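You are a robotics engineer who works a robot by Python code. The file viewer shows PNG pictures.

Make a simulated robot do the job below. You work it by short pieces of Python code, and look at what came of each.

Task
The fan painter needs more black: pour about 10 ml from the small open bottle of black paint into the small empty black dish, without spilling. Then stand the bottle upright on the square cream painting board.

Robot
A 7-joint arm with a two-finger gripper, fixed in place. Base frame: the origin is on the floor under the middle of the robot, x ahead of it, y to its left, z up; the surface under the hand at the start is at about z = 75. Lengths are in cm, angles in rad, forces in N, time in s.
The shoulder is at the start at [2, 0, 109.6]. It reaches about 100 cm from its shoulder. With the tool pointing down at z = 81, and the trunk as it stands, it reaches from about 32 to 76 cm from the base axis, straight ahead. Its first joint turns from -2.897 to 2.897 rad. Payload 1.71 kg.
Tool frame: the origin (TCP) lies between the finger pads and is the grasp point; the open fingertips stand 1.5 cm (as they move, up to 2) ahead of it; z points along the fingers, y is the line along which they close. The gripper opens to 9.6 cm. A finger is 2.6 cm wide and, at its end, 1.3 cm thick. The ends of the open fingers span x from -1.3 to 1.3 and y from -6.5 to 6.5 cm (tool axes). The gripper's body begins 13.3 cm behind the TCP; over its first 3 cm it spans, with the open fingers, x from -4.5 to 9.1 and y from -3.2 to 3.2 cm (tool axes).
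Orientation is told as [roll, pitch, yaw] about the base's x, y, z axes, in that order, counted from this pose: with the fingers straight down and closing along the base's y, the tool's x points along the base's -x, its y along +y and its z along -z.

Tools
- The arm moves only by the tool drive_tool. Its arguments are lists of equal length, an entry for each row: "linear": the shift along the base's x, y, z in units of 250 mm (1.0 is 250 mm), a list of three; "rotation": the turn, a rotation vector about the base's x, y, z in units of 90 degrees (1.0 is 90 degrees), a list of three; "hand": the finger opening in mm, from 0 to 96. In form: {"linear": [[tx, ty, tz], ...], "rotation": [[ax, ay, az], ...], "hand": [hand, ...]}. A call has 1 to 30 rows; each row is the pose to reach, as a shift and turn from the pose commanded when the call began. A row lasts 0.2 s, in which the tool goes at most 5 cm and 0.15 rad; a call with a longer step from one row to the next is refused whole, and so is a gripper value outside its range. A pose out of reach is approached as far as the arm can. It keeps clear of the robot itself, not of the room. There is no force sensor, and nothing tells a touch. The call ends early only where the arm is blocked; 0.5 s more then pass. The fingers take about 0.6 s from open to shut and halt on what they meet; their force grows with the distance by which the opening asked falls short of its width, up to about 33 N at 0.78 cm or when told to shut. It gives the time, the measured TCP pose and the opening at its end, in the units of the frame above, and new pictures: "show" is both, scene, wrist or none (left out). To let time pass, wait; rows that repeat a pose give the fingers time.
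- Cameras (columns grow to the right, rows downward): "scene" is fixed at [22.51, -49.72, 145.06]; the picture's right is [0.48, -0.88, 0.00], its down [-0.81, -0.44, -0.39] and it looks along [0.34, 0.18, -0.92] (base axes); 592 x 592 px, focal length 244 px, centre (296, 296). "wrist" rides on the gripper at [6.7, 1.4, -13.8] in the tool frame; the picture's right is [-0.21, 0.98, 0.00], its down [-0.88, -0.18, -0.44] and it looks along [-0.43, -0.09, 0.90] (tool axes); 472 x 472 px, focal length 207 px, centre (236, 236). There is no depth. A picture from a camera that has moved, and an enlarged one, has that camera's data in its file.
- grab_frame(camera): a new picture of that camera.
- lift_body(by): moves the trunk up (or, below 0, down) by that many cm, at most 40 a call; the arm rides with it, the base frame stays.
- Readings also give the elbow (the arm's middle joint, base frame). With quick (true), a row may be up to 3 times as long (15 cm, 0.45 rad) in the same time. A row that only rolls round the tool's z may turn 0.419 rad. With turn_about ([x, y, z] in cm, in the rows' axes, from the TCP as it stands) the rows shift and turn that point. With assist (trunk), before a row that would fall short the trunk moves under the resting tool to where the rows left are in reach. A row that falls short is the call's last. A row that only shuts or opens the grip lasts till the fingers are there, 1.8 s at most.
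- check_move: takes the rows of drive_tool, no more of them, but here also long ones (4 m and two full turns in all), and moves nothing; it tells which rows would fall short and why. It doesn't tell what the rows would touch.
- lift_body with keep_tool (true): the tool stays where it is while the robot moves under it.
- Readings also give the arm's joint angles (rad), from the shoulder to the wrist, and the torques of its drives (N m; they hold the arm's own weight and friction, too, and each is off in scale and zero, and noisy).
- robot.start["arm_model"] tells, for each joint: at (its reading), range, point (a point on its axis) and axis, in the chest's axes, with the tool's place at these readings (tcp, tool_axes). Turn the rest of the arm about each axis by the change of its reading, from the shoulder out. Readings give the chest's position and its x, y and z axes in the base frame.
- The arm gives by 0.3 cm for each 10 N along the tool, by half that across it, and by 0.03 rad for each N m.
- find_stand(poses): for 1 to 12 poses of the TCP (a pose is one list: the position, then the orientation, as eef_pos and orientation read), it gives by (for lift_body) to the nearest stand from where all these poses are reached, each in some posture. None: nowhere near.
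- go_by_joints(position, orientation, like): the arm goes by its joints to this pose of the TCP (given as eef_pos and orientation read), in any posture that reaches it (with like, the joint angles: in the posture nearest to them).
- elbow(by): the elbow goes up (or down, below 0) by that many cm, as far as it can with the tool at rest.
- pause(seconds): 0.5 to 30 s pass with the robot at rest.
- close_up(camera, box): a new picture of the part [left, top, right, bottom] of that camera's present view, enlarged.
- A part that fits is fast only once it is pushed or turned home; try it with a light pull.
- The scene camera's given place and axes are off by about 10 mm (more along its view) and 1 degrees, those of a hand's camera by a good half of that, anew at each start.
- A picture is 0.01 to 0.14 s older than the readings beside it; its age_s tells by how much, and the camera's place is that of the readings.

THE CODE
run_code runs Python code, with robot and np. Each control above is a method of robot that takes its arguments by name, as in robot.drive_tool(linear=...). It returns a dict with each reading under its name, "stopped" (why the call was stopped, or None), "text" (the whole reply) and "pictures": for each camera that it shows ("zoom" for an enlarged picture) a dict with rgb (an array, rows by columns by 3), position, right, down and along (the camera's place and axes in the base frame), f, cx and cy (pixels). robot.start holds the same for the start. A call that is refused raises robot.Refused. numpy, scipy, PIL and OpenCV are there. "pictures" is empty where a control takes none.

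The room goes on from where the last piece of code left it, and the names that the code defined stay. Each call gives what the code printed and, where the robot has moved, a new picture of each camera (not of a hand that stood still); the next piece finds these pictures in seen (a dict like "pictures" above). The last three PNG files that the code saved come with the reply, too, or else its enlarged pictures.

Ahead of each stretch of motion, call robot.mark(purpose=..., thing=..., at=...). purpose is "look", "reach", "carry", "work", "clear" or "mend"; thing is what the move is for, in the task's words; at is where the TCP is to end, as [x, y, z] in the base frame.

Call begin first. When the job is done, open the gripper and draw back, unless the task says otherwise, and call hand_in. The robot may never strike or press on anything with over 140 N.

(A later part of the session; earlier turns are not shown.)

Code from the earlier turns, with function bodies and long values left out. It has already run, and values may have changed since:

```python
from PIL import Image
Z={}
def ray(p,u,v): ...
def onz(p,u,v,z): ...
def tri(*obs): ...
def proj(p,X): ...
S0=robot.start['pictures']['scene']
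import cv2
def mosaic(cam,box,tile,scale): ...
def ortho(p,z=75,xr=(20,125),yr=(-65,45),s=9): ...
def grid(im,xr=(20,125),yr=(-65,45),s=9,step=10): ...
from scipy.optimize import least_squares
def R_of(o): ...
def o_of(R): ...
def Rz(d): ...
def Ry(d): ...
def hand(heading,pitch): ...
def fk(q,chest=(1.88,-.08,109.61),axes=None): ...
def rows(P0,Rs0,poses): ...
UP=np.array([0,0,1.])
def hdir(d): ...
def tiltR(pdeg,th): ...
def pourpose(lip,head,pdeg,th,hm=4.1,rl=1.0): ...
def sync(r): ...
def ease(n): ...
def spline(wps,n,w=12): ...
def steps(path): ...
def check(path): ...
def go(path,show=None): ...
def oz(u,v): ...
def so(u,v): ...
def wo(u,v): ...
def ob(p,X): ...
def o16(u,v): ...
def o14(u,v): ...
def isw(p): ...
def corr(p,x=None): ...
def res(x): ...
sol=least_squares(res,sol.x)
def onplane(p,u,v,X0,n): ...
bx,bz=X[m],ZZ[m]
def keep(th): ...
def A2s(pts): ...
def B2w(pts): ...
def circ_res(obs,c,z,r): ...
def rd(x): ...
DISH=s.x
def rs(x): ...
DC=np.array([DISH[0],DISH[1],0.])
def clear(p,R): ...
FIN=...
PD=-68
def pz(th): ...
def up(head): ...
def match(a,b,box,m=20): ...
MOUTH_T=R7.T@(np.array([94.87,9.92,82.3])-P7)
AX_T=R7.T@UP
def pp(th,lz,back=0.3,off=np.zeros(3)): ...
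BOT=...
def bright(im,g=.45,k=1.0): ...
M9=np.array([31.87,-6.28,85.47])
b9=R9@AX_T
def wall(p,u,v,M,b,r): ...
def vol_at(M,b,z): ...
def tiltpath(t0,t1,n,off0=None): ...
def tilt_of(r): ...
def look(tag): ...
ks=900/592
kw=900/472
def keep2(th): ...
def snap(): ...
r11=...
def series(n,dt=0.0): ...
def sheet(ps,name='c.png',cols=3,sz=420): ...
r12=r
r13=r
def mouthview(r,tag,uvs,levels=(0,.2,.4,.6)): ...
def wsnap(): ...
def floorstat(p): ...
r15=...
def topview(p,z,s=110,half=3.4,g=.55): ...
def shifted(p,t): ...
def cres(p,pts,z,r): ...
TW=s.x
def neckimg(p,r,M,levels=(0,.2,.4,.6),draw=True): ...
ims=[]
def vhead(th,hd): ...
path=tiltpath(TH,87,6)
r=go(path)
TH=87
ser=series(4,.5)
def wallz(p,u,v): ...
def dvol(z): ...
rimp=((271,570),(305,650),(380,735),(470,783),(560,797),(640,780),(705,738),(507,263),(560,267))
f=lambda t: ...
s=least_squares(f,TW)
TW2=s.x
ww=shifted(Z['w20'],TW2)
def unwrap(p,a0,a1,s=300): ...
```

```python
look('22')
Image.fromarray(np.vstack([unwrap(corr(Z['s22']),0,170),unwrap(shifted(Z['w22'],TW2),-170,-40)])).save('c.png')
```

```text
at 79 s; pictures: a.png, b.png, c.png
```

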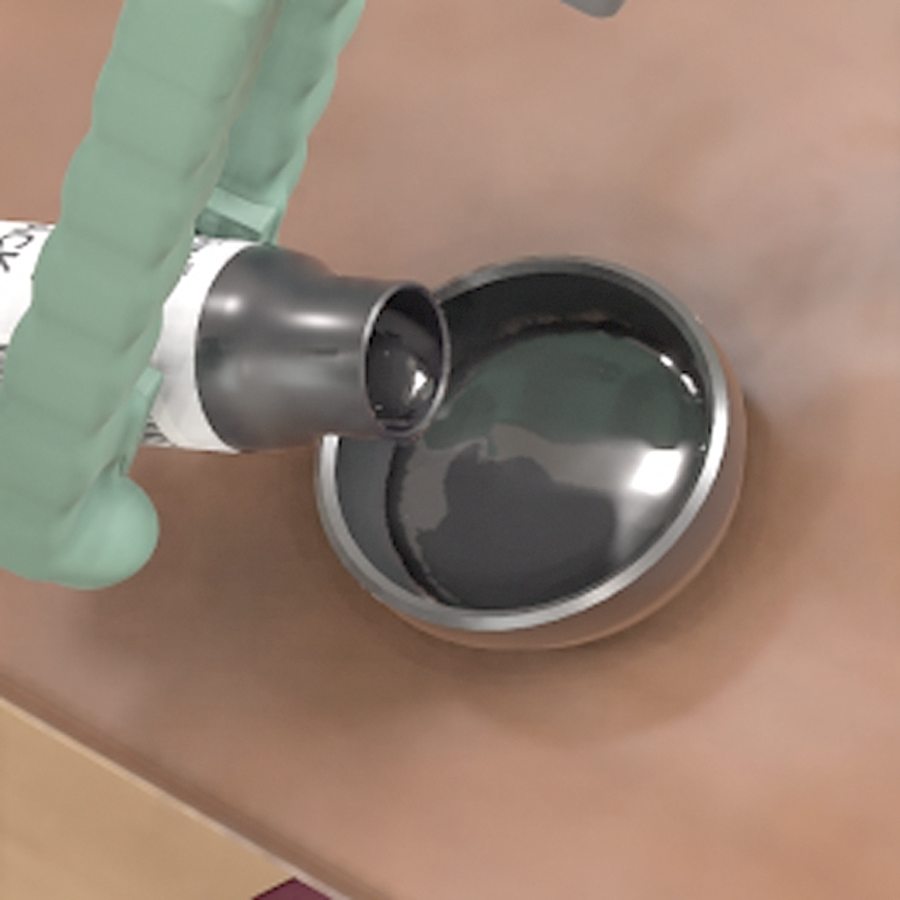

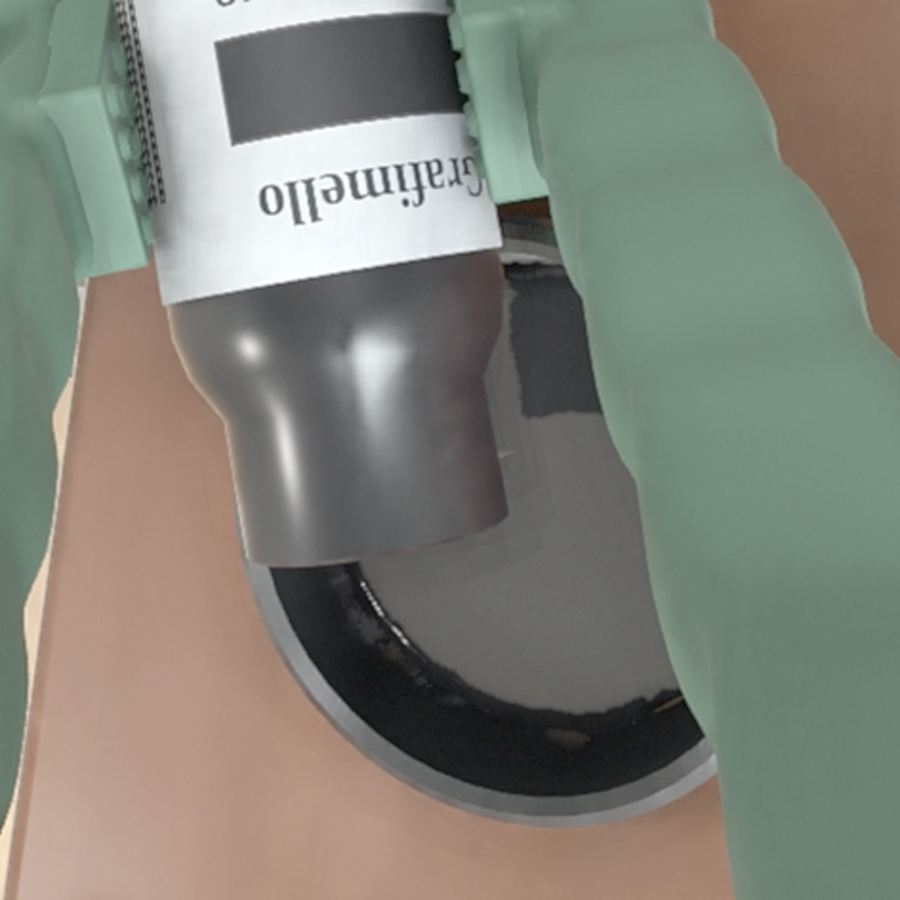

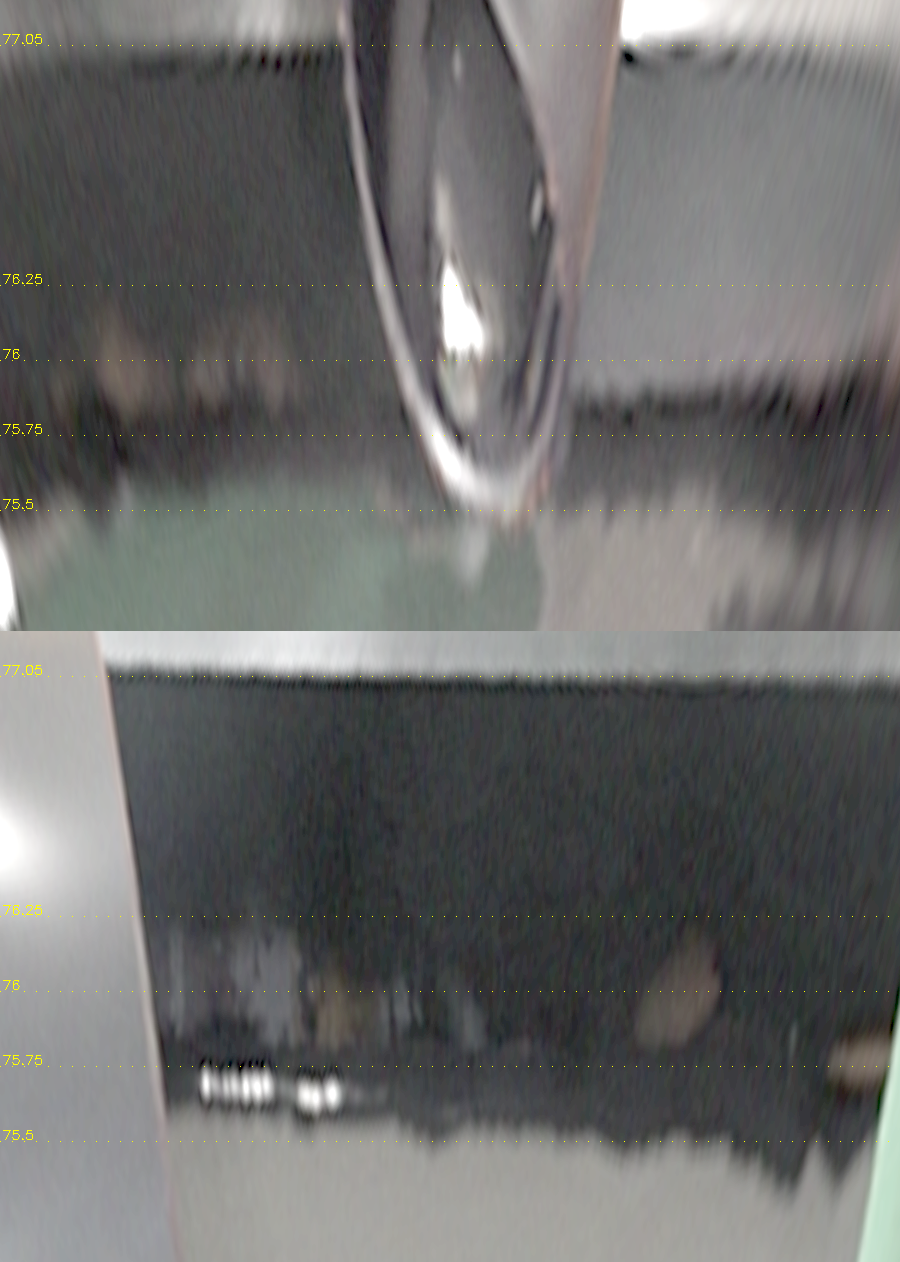

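```python
path=tiltpath(87,32,20);print(steps(path));c=check(path);print(c)
if c.startswith('every'):
    robot.mark(purpose='work',thing='pour black paint into the small black dish',at=[float(v) for v in path[-1][0]])
    r=go(path);r23=r;TH=32;print(tilt_of(r))
    Z['s23']=robot.close_up(camera='scene',box=[150,255,230,335])['pictures']['zoom']
    Image.fromarray(Z['s23']['rgb']).resize((888,888),Image.BICUBIC).save('b.png')
    Z['m23']=robot.close_up(camera='scene',box=[163,272,187,296])['pictures']['zoom']
    Image.fromarray(bright(Z['m23']['rgb'])).resize((1000,1000),Image.BICUBIC).save('a.png')
    Z['w23']=robot.close_up(camera='wrist',box=[156,140,336,320])['pictures']['zoom']
    Image.fromarray(Z['w23']['rgb']).resize((944,944),Image.BICUBIC).save('c.png')
```

```text
(np.float64(0.34121530769617525), 0.07508315316006994)
every row is in reach
t 84.1 stopped None pos [31.23, -4.57, 81.48] err [-0.25  0.04 -0.17] [-0.01  0.07 -0.02] w 2.81 q [-1.248, 0.942, -1.367, 2.456, 0.709, 0.705, 0.808]
32.01539864836953
at 85 s; pictures: scene, wrist, b.png, a.png, c.png
```

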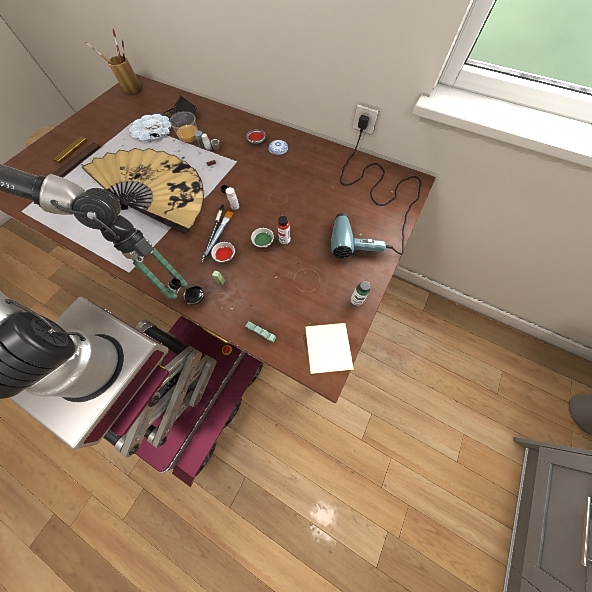

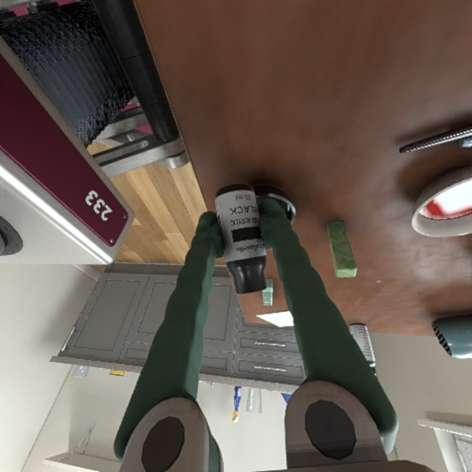

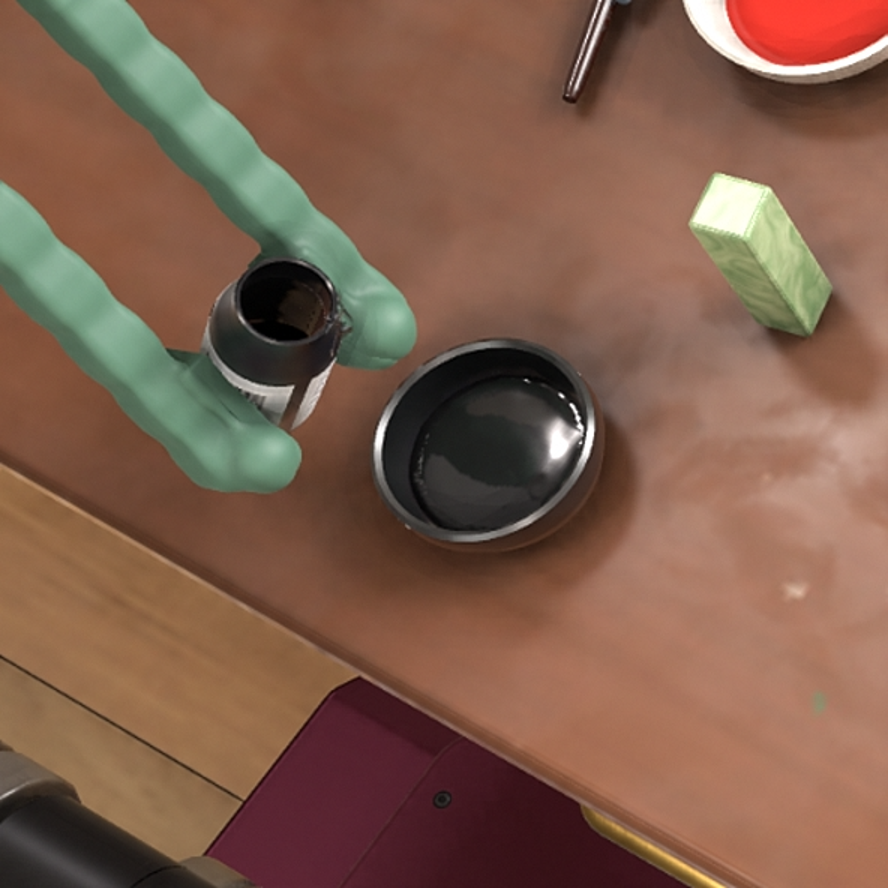

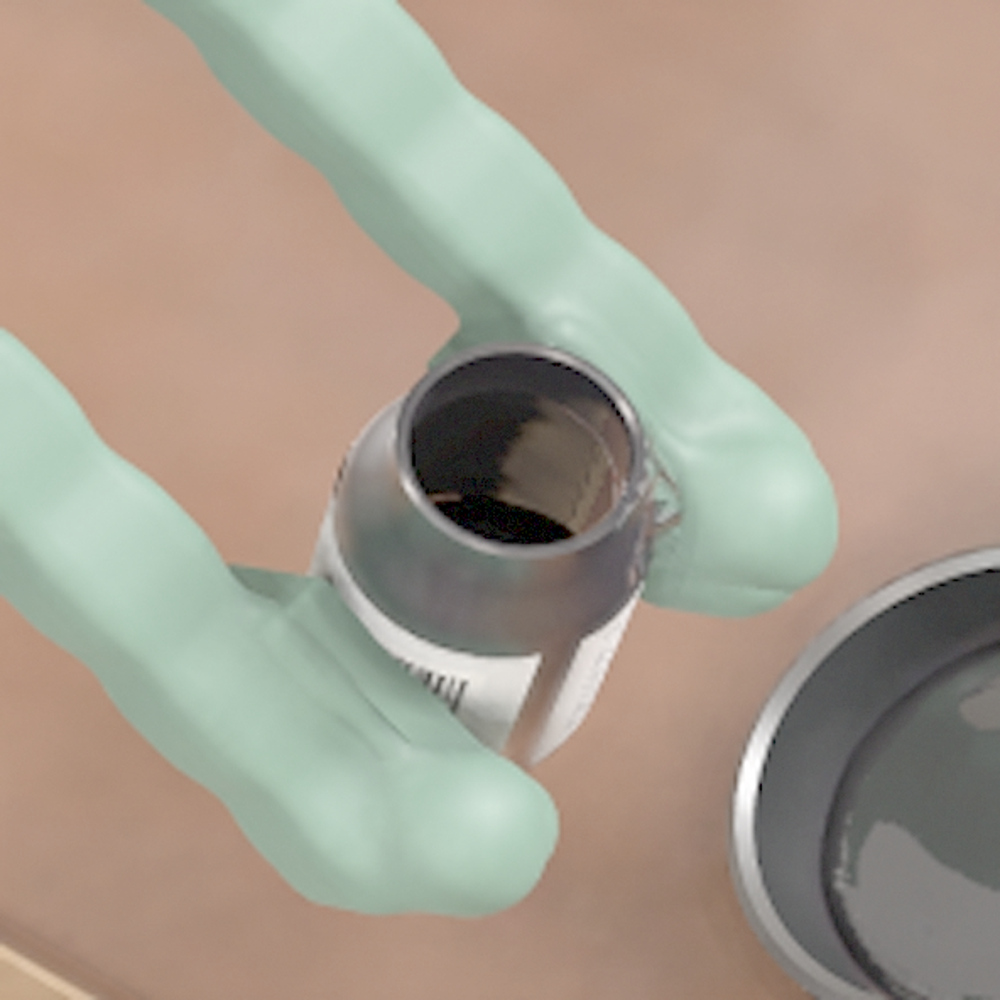

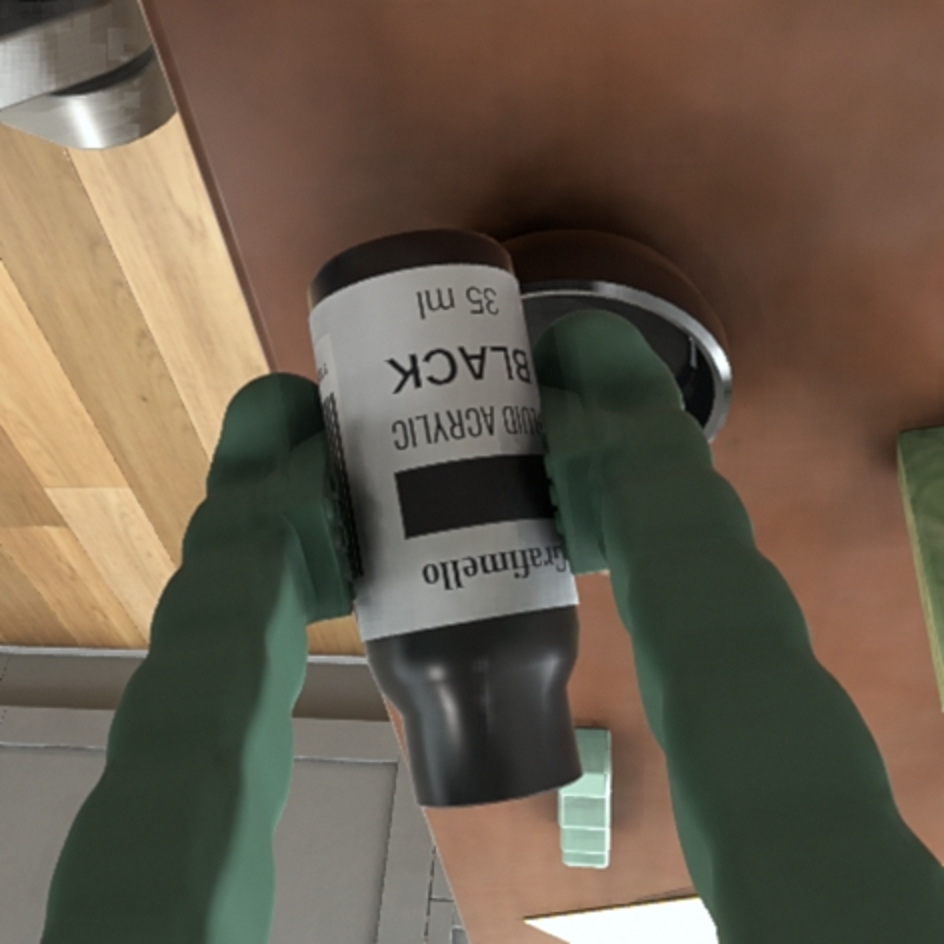

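```python
k=1000/592
ws=corr(Z['m23']);b=R_of(r23['orientation'])@AX_T
M23=onz(ws,519/k,450/k,M9[2]-0.15)
M9b=onz(corr(Z['m9']),497/k,459/k,M9[2])
for uv in((438,497),(470,497),(520,507),(560,525)):
    X,h=wall(ws,uv[0]/k,uv[1]/k,M23,b,1.42);print('after',uv,X.round(2),round(h,2),round(vol_at(M23,b,X[2]),1))
for uv in((395,471),(425,459),(470,455),(510,460),(543,470)):
    X,h=wall(corr(Z['m9']),uv[0]/k,uv[1]/k,M9b,b9,1.42);print('before',uv,X.round(2),round(h,2),round(vol_at(M9b,b9,X[2]),1))
Z['m24']=robot.close_up(camera='scene',box=[163,272,187,296])['pictures']['zoom']
Image.fromarray(bright(Z['m24']['rgb'])).resize((1000,1000),Image.BICUBIC).save('a.png')
Z['s24']=robot.close_up(camera='scene',box=[176,277,212,313])['pictures']['zoom']
Image.fromarray(unwrap(corr(Z['s24']),0,170)).save('c.png')
Image.fromarray(bright(Z['s24']['rgb'],.6)).resize((900,900),Image.BICUBIC).save('b.png')
```

```text
after (438, 497) [31.97 -2.58 80.84] 1.84 13.4
after (470, 497) [32.16 -2.79 80.69] 1.85 12.3
after (520, 507) [32.36 -3.23 80.51] 1.95 10.9
after (560, 525) [32.41 -3.71 80.43] 2.14 10.4
before (395, 471) [31.76 -3.11 82.37] 3.29 23.8
before (425, 459) [32.02 -3.33 82.41] 3.48 24.1
before (470, 455) [32.3  -3.66 82.3 ] 3.61 23.3
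before (510, 460) [32.47 -4.02 82.23] 3.75 22.7
before (543, 470) [32.55 -4.4  82.2 ] 3.93 22.5
at 89 s; pictures: a.png, c.png, b.png
```

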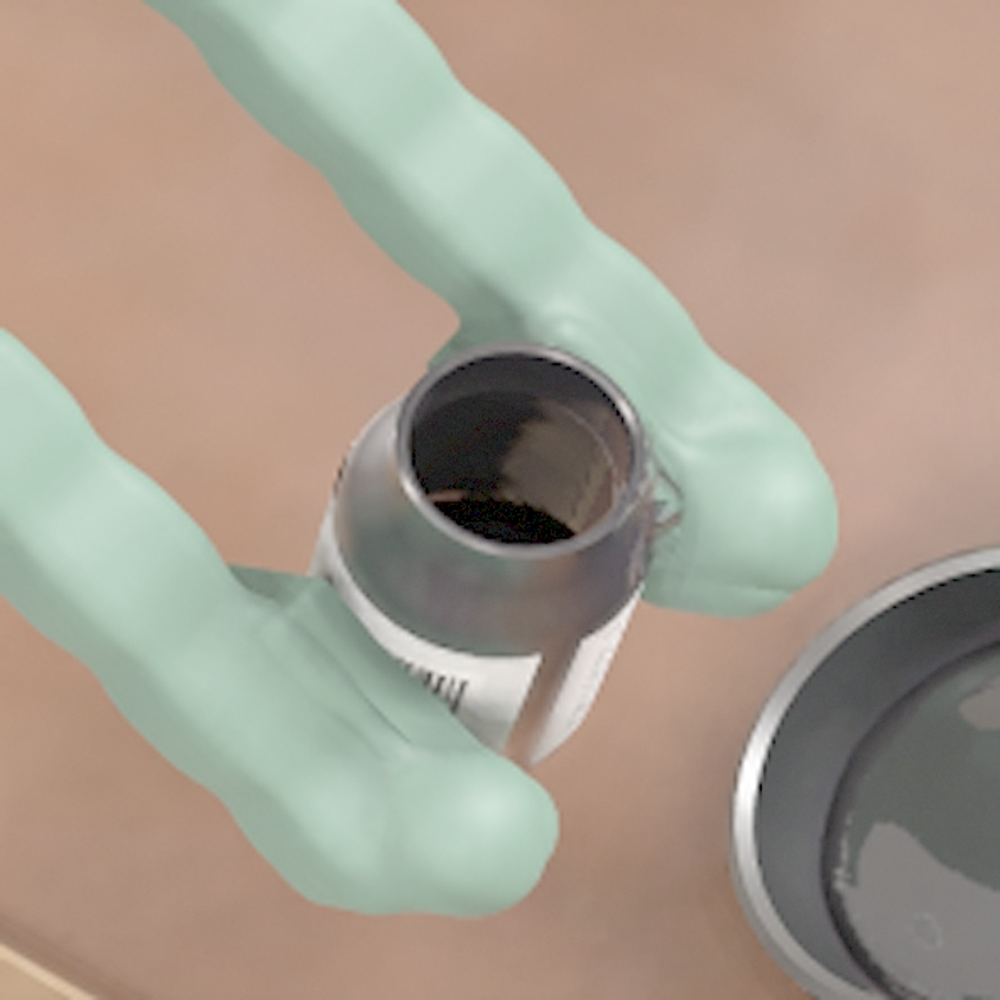

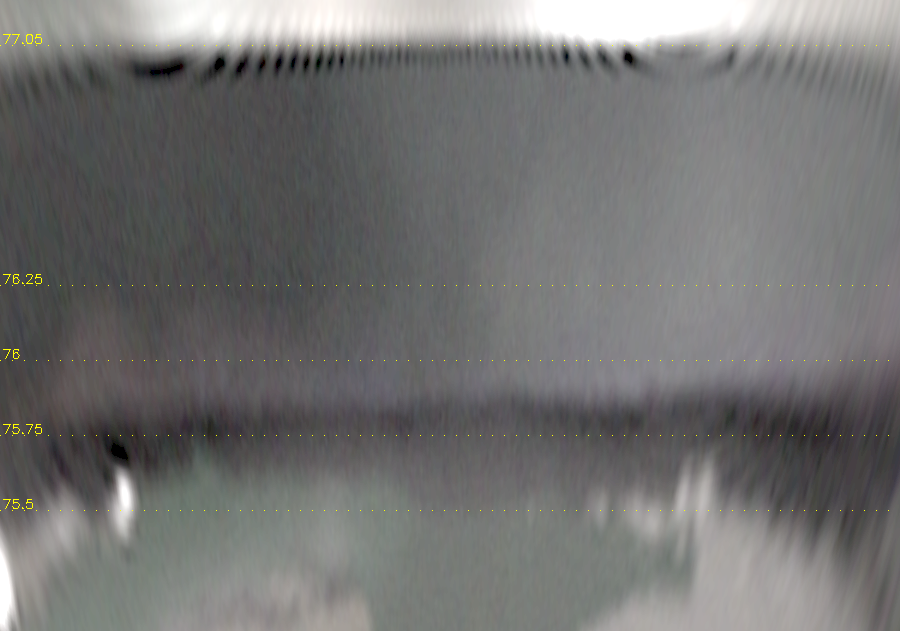

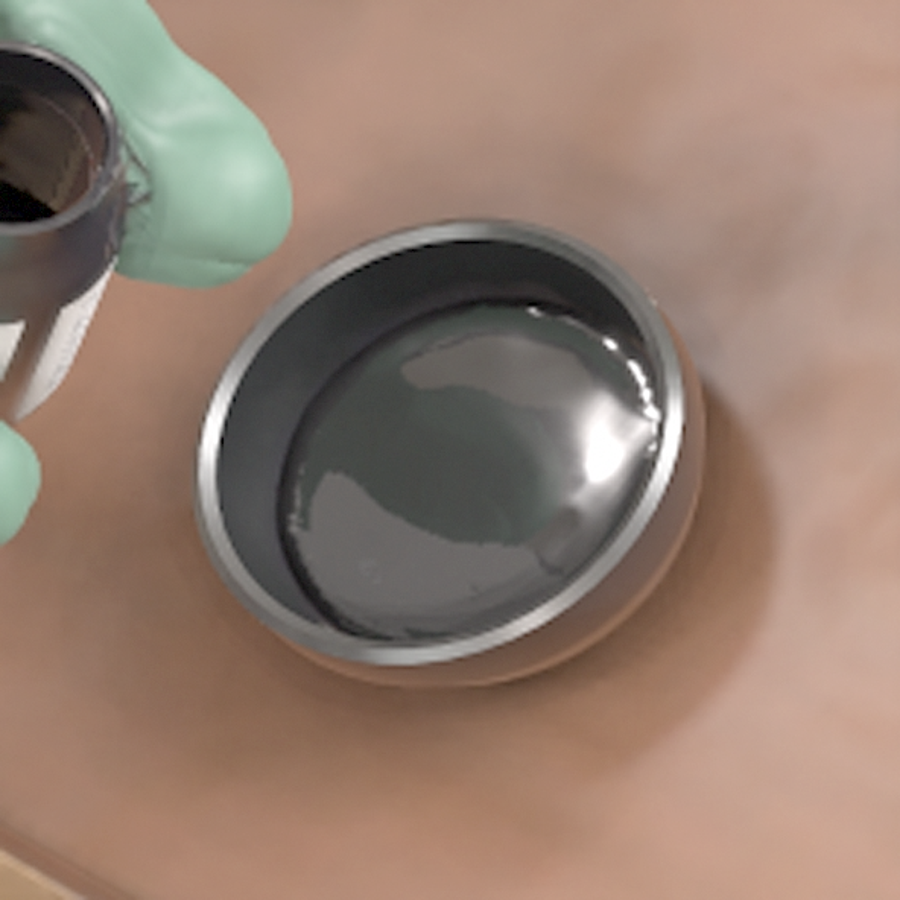

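```python
BC=sol.x[15:].reshape(-1,3)[5:9];print(BC.round(2));BCc=BC.mean(0)
Rp=up(-90);base_t=MOUTH_T-7.51*AX_T
PL=BCc-Rp@base_t;print(BCc,PL)
wps=[([33.2,-8,86.3],tiltR(PD,14)@Rp,0),([35.3,-22,87.5],Rp,0),([37.6,-45,85],Rp,0),(PL+[0,0,1.3],Rp,0)]
path=spline(wps,26,w=15)
st=steps(path);print(st);c=check(path);print(c)
print([min(clear(p,R)) for p,R,h in path[:10]])
seal=np.array([40.9,-11.7,80.9]);print(min(np.linalg.norm((np.vstack([BOT,FIN,[[9.1,y,-14] for y in(-.5,1.4,3.2)]])@R.T+p)-seal,axis=1).min() for p,R,h in path))
if c.startswith('every') and st[0]<4.9 and st[1]<.148:
    robot.mark(purpose='carry',thing='small open bottle of black paint',at=[float(v) for v in PL])
    r=go(path);r25=r;print(tilt_of(r))
    Z['s25']=robot.close_up(camera='scene',box=[275,295,375,395])['pictures']['zoom']
    Image.fromarray(Z['s25']['rgb']).resize((888,888),Image.BICUBIC).save('b.png')
    Z['w25']=robot.close_up(camera='wrist',box=[116,90,366,340])['pictures']['zoom']
    Image.fromarray(Z['w25']['rgb']).resize((944,944),Image.BICUBIC).save('a.png')
```

```text
[[ 40.58 -42.88  74.99]
 [ 47.24 -52.78  74.98]
 [ 36.05 -60.27  74.98]
 [ 29.31 -50.38  74.98]]
[ 38.29343498 -51.5773215   74.98242996] [ 38.2763967  -51.94746971  78.32242996]
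(np.float64(3.390590645411245), 0.0802610860292421)
every row is in reach
[np.float64(1.62), np.float64(1.88), np.float64(2.51), np.float64(3.51), np.float64(4.63), np.float64(5.54), np.float64(5.98), np.float64(6.44), np.float64(6.97), np.float64(8.2)]
5.825587862451458
t 98.6 stopped None pos [38.01, -51.88, 79.58] err [-0.27  0.07 -0.04] [-0.34  0.06  0.12] w 2.81 q [0.065, 1.059, -0.895, 2.025, 0.483, -0.274, 0.674]
0.34945984806581565
at 99 s; pictures: scene, wrist, b.png, a.png
```

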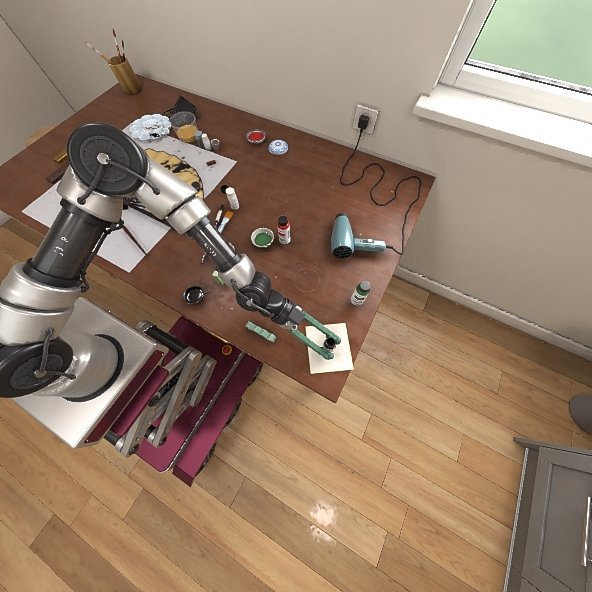

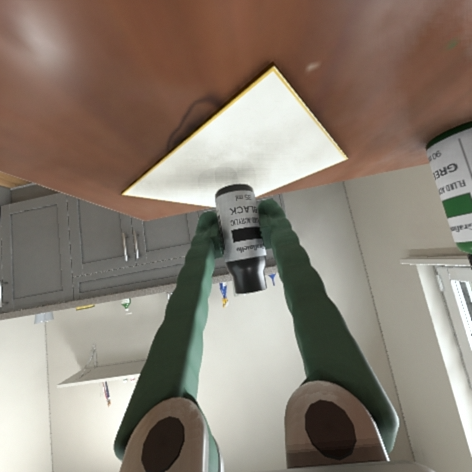

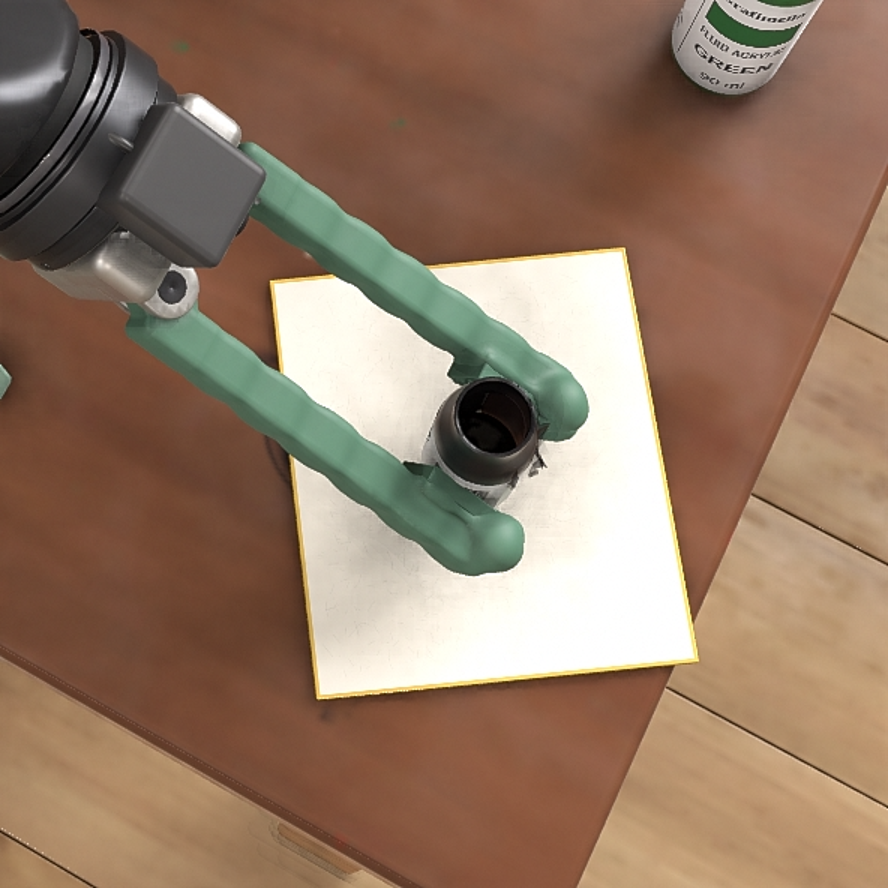

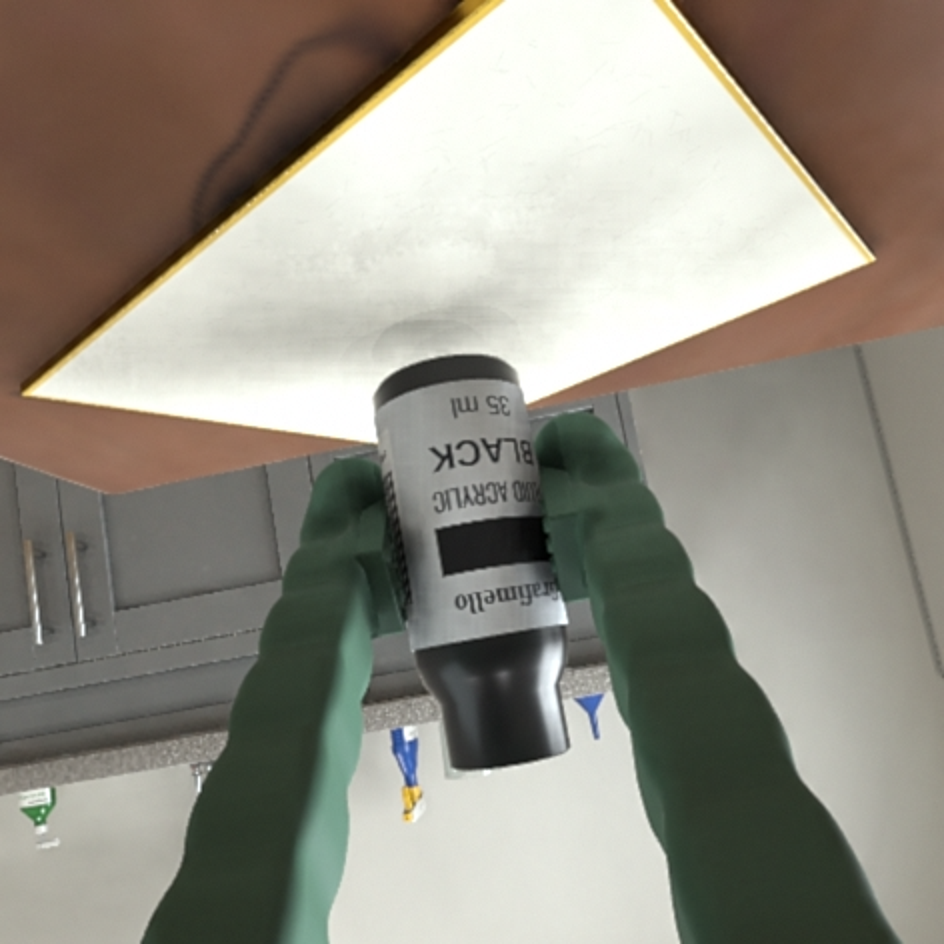

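```python
ww=corr(Z['w25']);ws=corr(Z['s25']);wf=corr(seen['wrist'])
print(tri((ww,10,196.5),(ws,316/1.5,699/1.5)),tri((ww,438.5,130),(ws,626/1.5,248/1.5)),tri((wf,275,65.5),(ws,270/1.5,281/1.5)))
P25=np.array(r25['eef_pos']);R25=R_of(r25['orientation']);print('base',P25+R25@base_t)
# bottom edge of the bottle as this camera sees it
c=P25+R25@MOUTH_T;print('near bottom edge',onplane(ww,444/2,355/2,c+[0,1.42,0],np.array([0,1.,0])))
p=robot.close_up(camera='scene',box=[315,328,345,358])['pictures']['zoom'];Image.fromarray(bright(p['rgb'],.7)).resize((900,900),Image.BICUBIC).save('a.png')
```

```text
(array([ 29.51, -50.41,  75.1 ]), [0.22, 0.22]) (array([ 47.37, -52.76,  75.26]), [0.17, 0.17]) (array([ 40.67, -42.8 ,  75.3 ]), [0.17, 0.17])
base [ 38.02265083 -51.52987378  76.23782233]
near bottom edge [ 38.29698659 -50.06478993  76.39546771]
at 102 s; pictures: a.png
```

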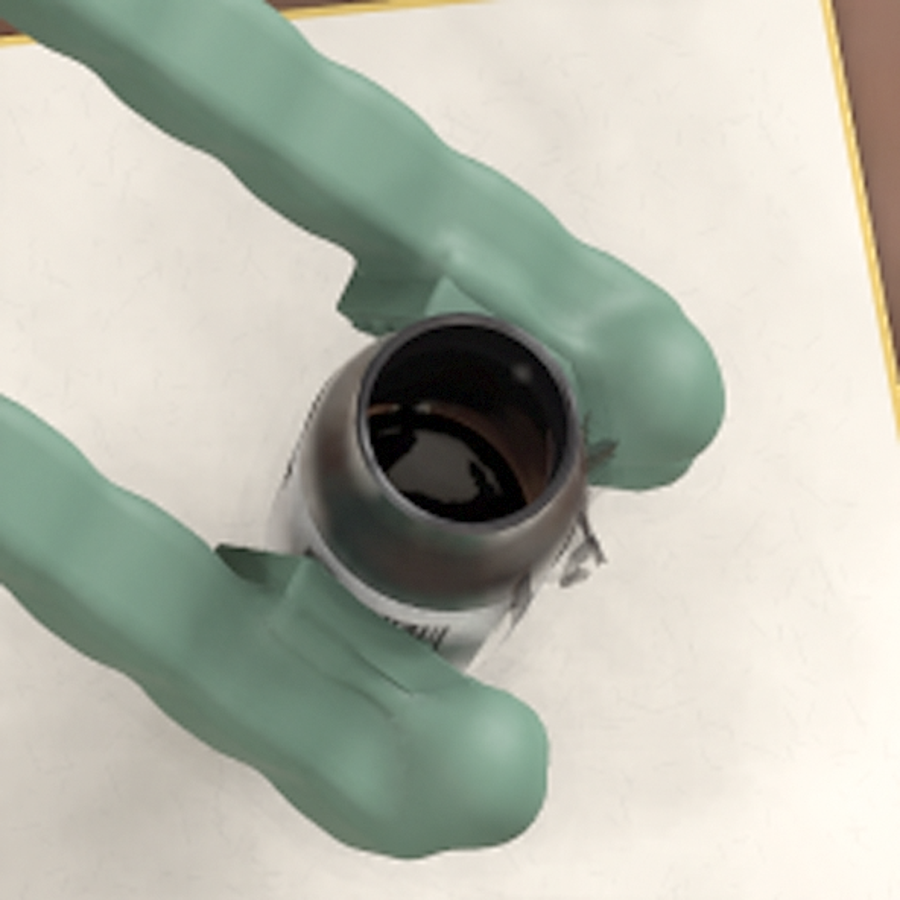

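```python
PD_=PL+[0,0,1.3-1.15]
robot.mark(purpose='carry',thing='small open bottle of black paint',at=[float(v) for v in PD_])
r=go(spline([(PD_,Rp,0)],5));r26=r;print(r['joint torques'],r25['joint torques'])
Z['w26']=robot.close_up(camera='wrist',box=[156,140,336,320])['pictures']['zoom']
Image.fromarray(Z['w26']['rgb']).resize((944,944),Image.BICUBIC).save('a.png')
robot.mark(purpose='clear',thing='small open bottle of black paint',at=[float(v) for v in PD_])
r=go([(PD_,Rp,32),(PD_,Rp,42),(PD_,Rp,56)]);r27=r
Z['w27']=robot.close_up(camera='wrist',box=[156,140,336,320])['pictures']['zoom']
Image.fromarray(Z['w27']['rgb']).resize((944,944),Image.BICUBIC).save('b.png')
```

```text
t 103.9 stopped None pos [38.17, -51.84, 78.35] err [-0.11  0.11 -0.12] [-0.34  0.06  0.12] w 2.81 q [0.072, 1.082, -0.881, 2.018, 0.492, -0.288, 0.682]
[0.35, -21.42, -6.75, -4.96, -0.1, -1.01, -0.08] [0.56, -21.3, -5.8, -4.39, -0.06, -1.11, -0.17]
t 105.5 stopped None pos [38.16, -51.83, 78.36] err [-0.12  0.12 -0.11] [-0.29 -0.19  0.22] w 5.55 q [0.079, 1.073, -0.873, 2.019, 0.485, -0.293, 0.684]
at 106 s; pictures: scene, wrist, a.png, b.png
```

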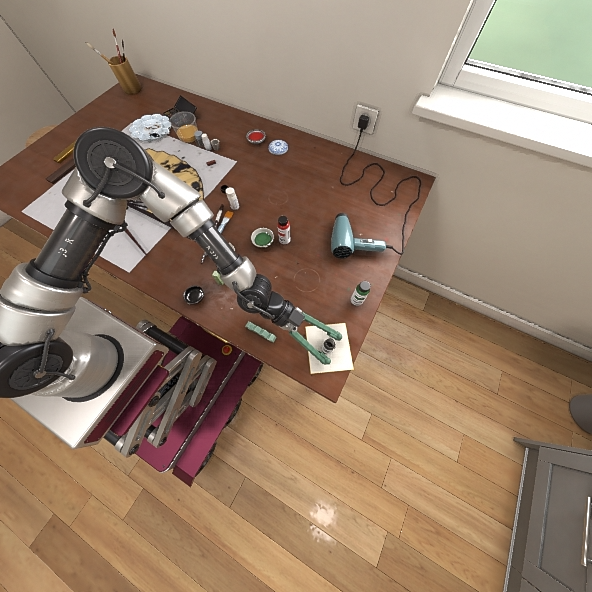

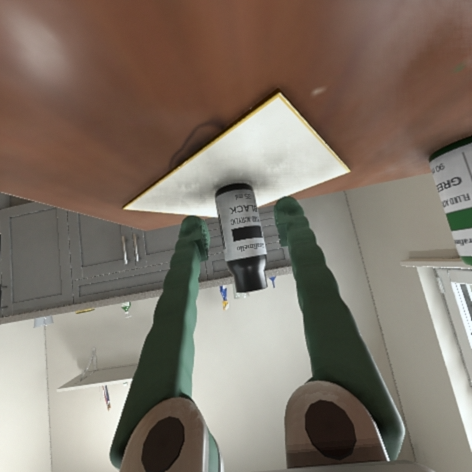

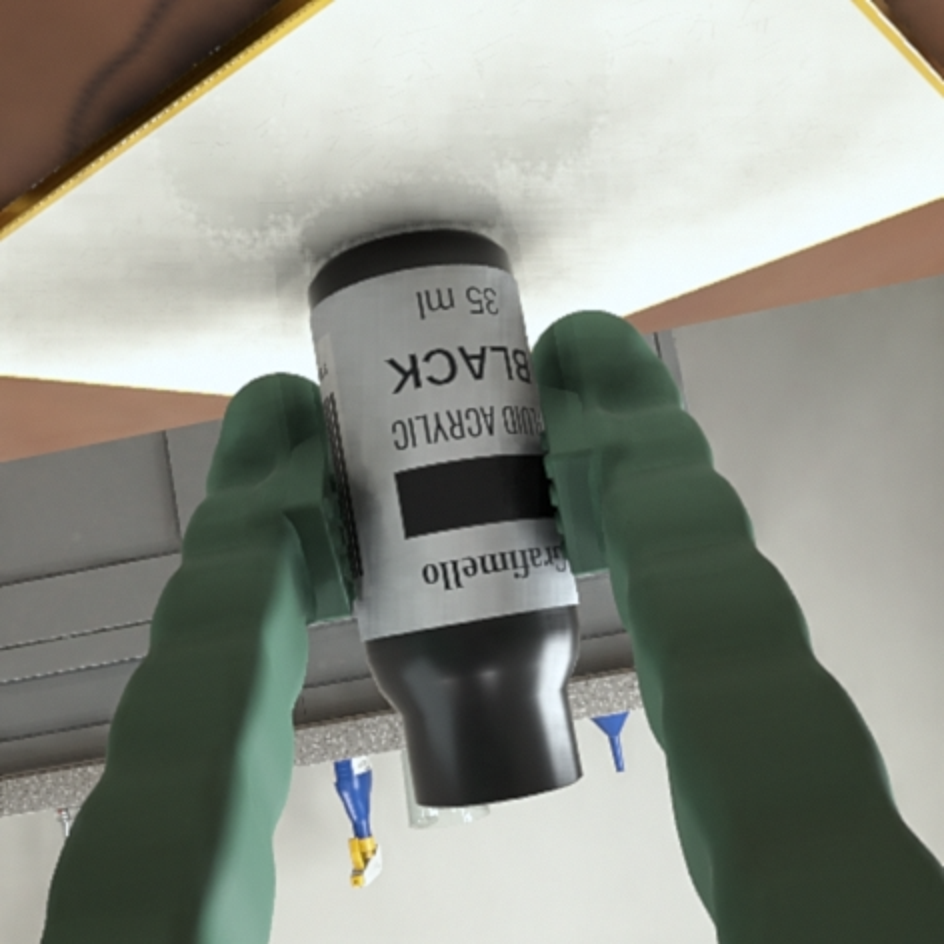

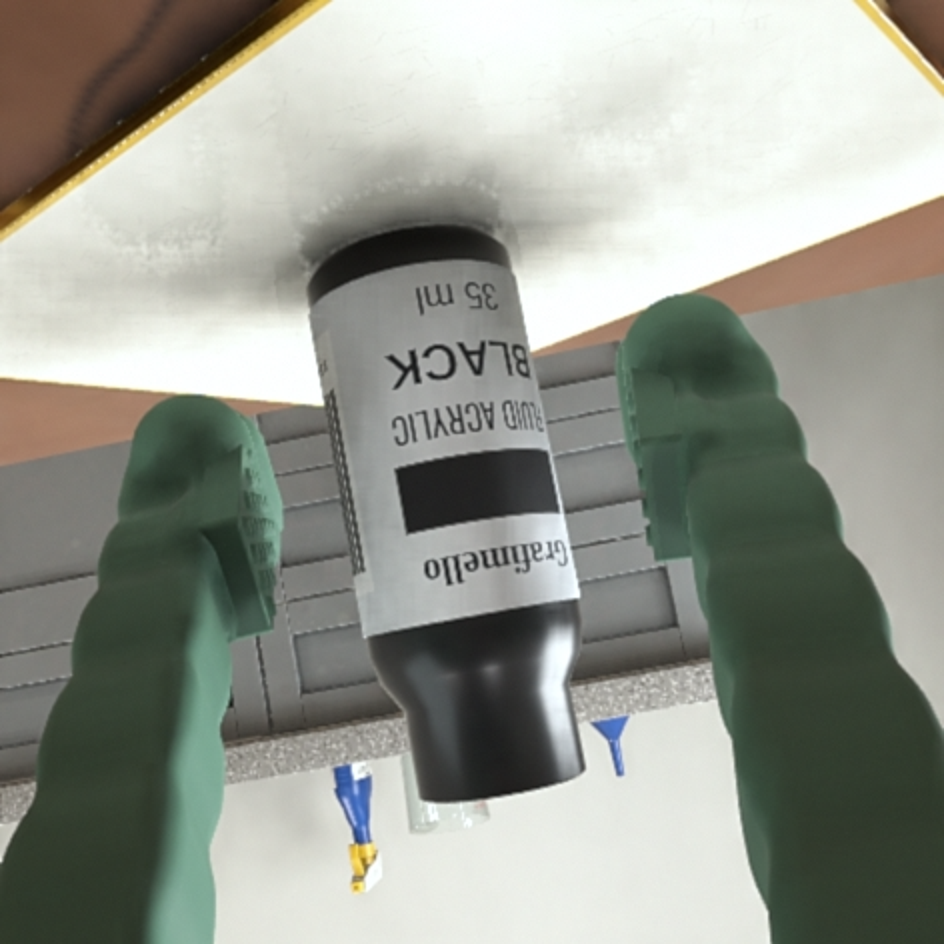

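```python
END=PD_+[1.5,10,14]
path=spline([(PD_+[0,3.5,3.5],Rp,66),(END,Rp,90)],10);c=check(path);print(steps(path),c)
if c.startswith('every'):
    robot.mark(purpose='clear',thing='small open bottle of black paint',at=[float(v) for v in END])
    r=go(path)
    SE=robot.grab_frame(camera='scene')['pictures']['scene']
    a=cv2.resize(S0['rgb'][60:420,0:460],None,fx=1.7,fy=1.7,interpolation=cv2.INTER_CUBIC);b=cv2.resize(SE['rgb'][60:420,0:460],None,fx=1.7,fy=1.7,interpolation=cv2.INTER_CUBIC)
    Image.fromarray(np.hstack([a,b])).save('a.png')
    p=robot.close_up(camera='scene',box=[165,245,265,345])['pictures']['zoom'];Image.fromarray(p['rgb']).resize((888,888),Image.BICUBIC).save('b.png')
    p=robot.close_up(camera='scene',box=[275,295,375,395])['pictures']['zoom'];Image.fromarray(p['rgb']).resize((888,888),Image.BICUBIC).save('c.png')
```

```text
(np.float64(2.68134374217103), 2.6388587039452195e-16) every row is in reach
t 111.4 stopped None pos [39.58, -41.98, 92.45] err [-0.2  -0.03 -0.02] [-0.12  0.22  0.05] w 8.98 q [-0.394, 0.904, -1.288, 2.168, 0.529, 0.028, 0.595]
at 113 s; pictures: scene, wrist, a.png, b.png, c.png
```

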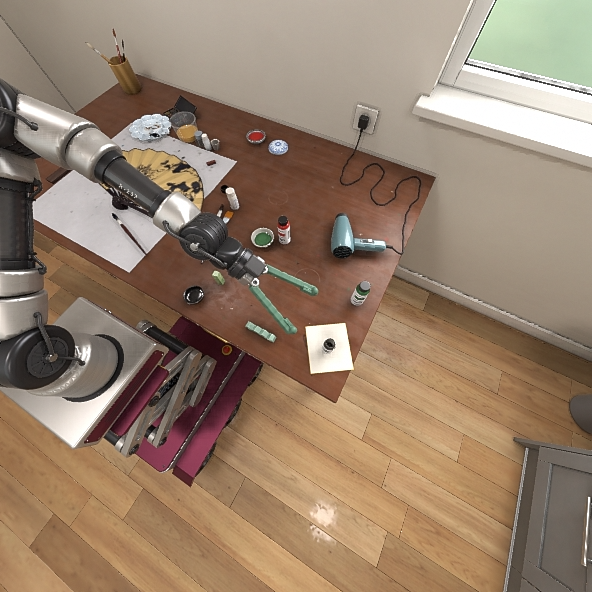

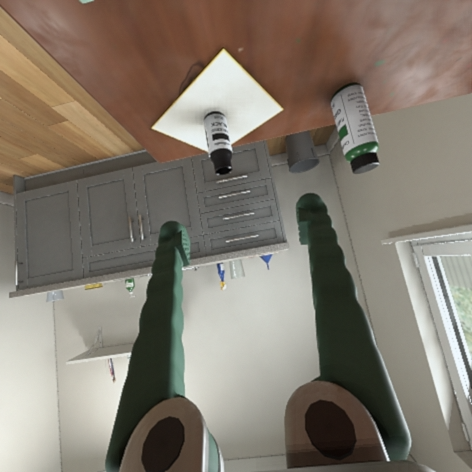

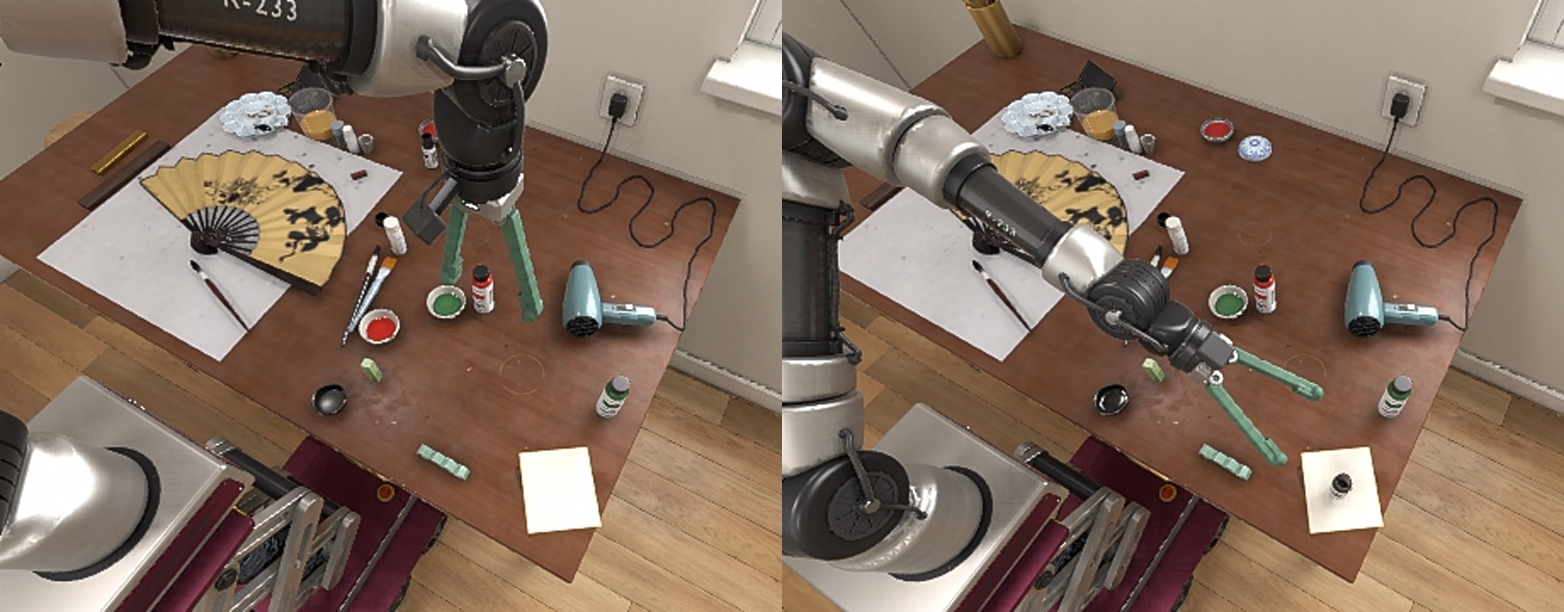

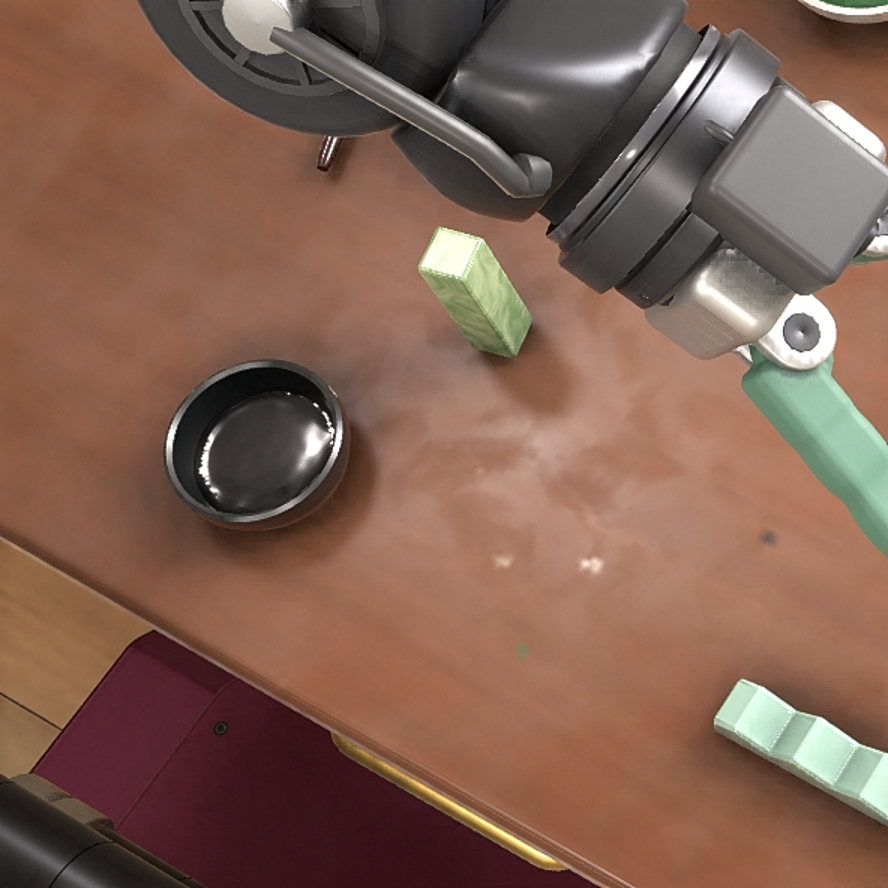

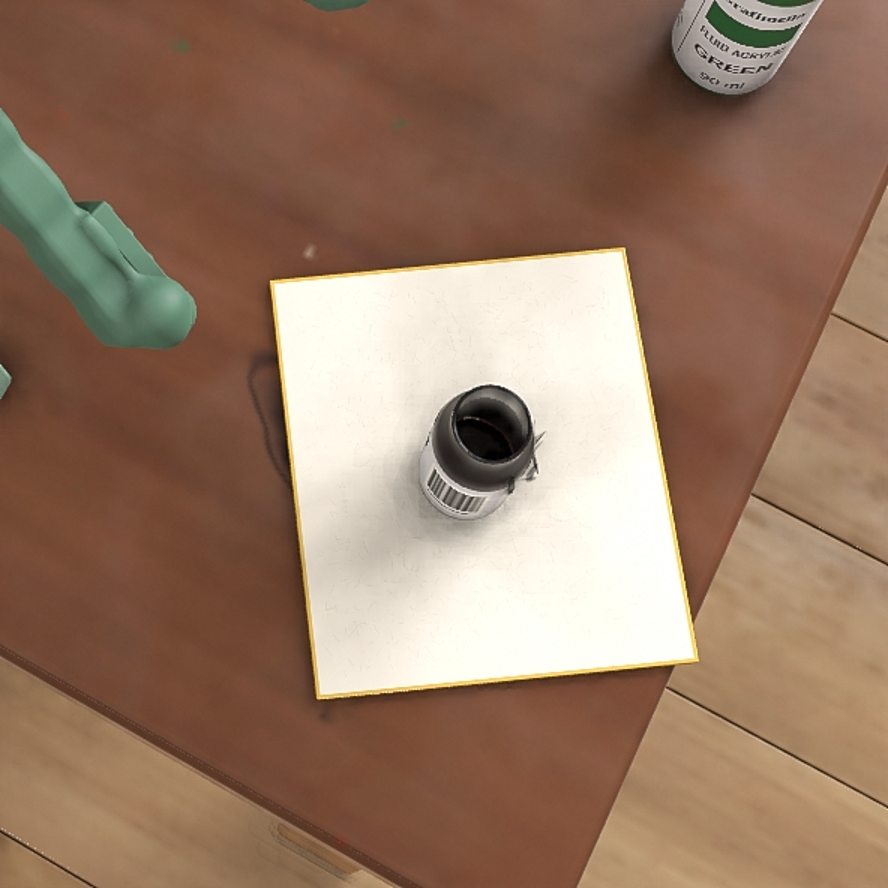

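Request:
hand_in()

```text
Handed in.
```

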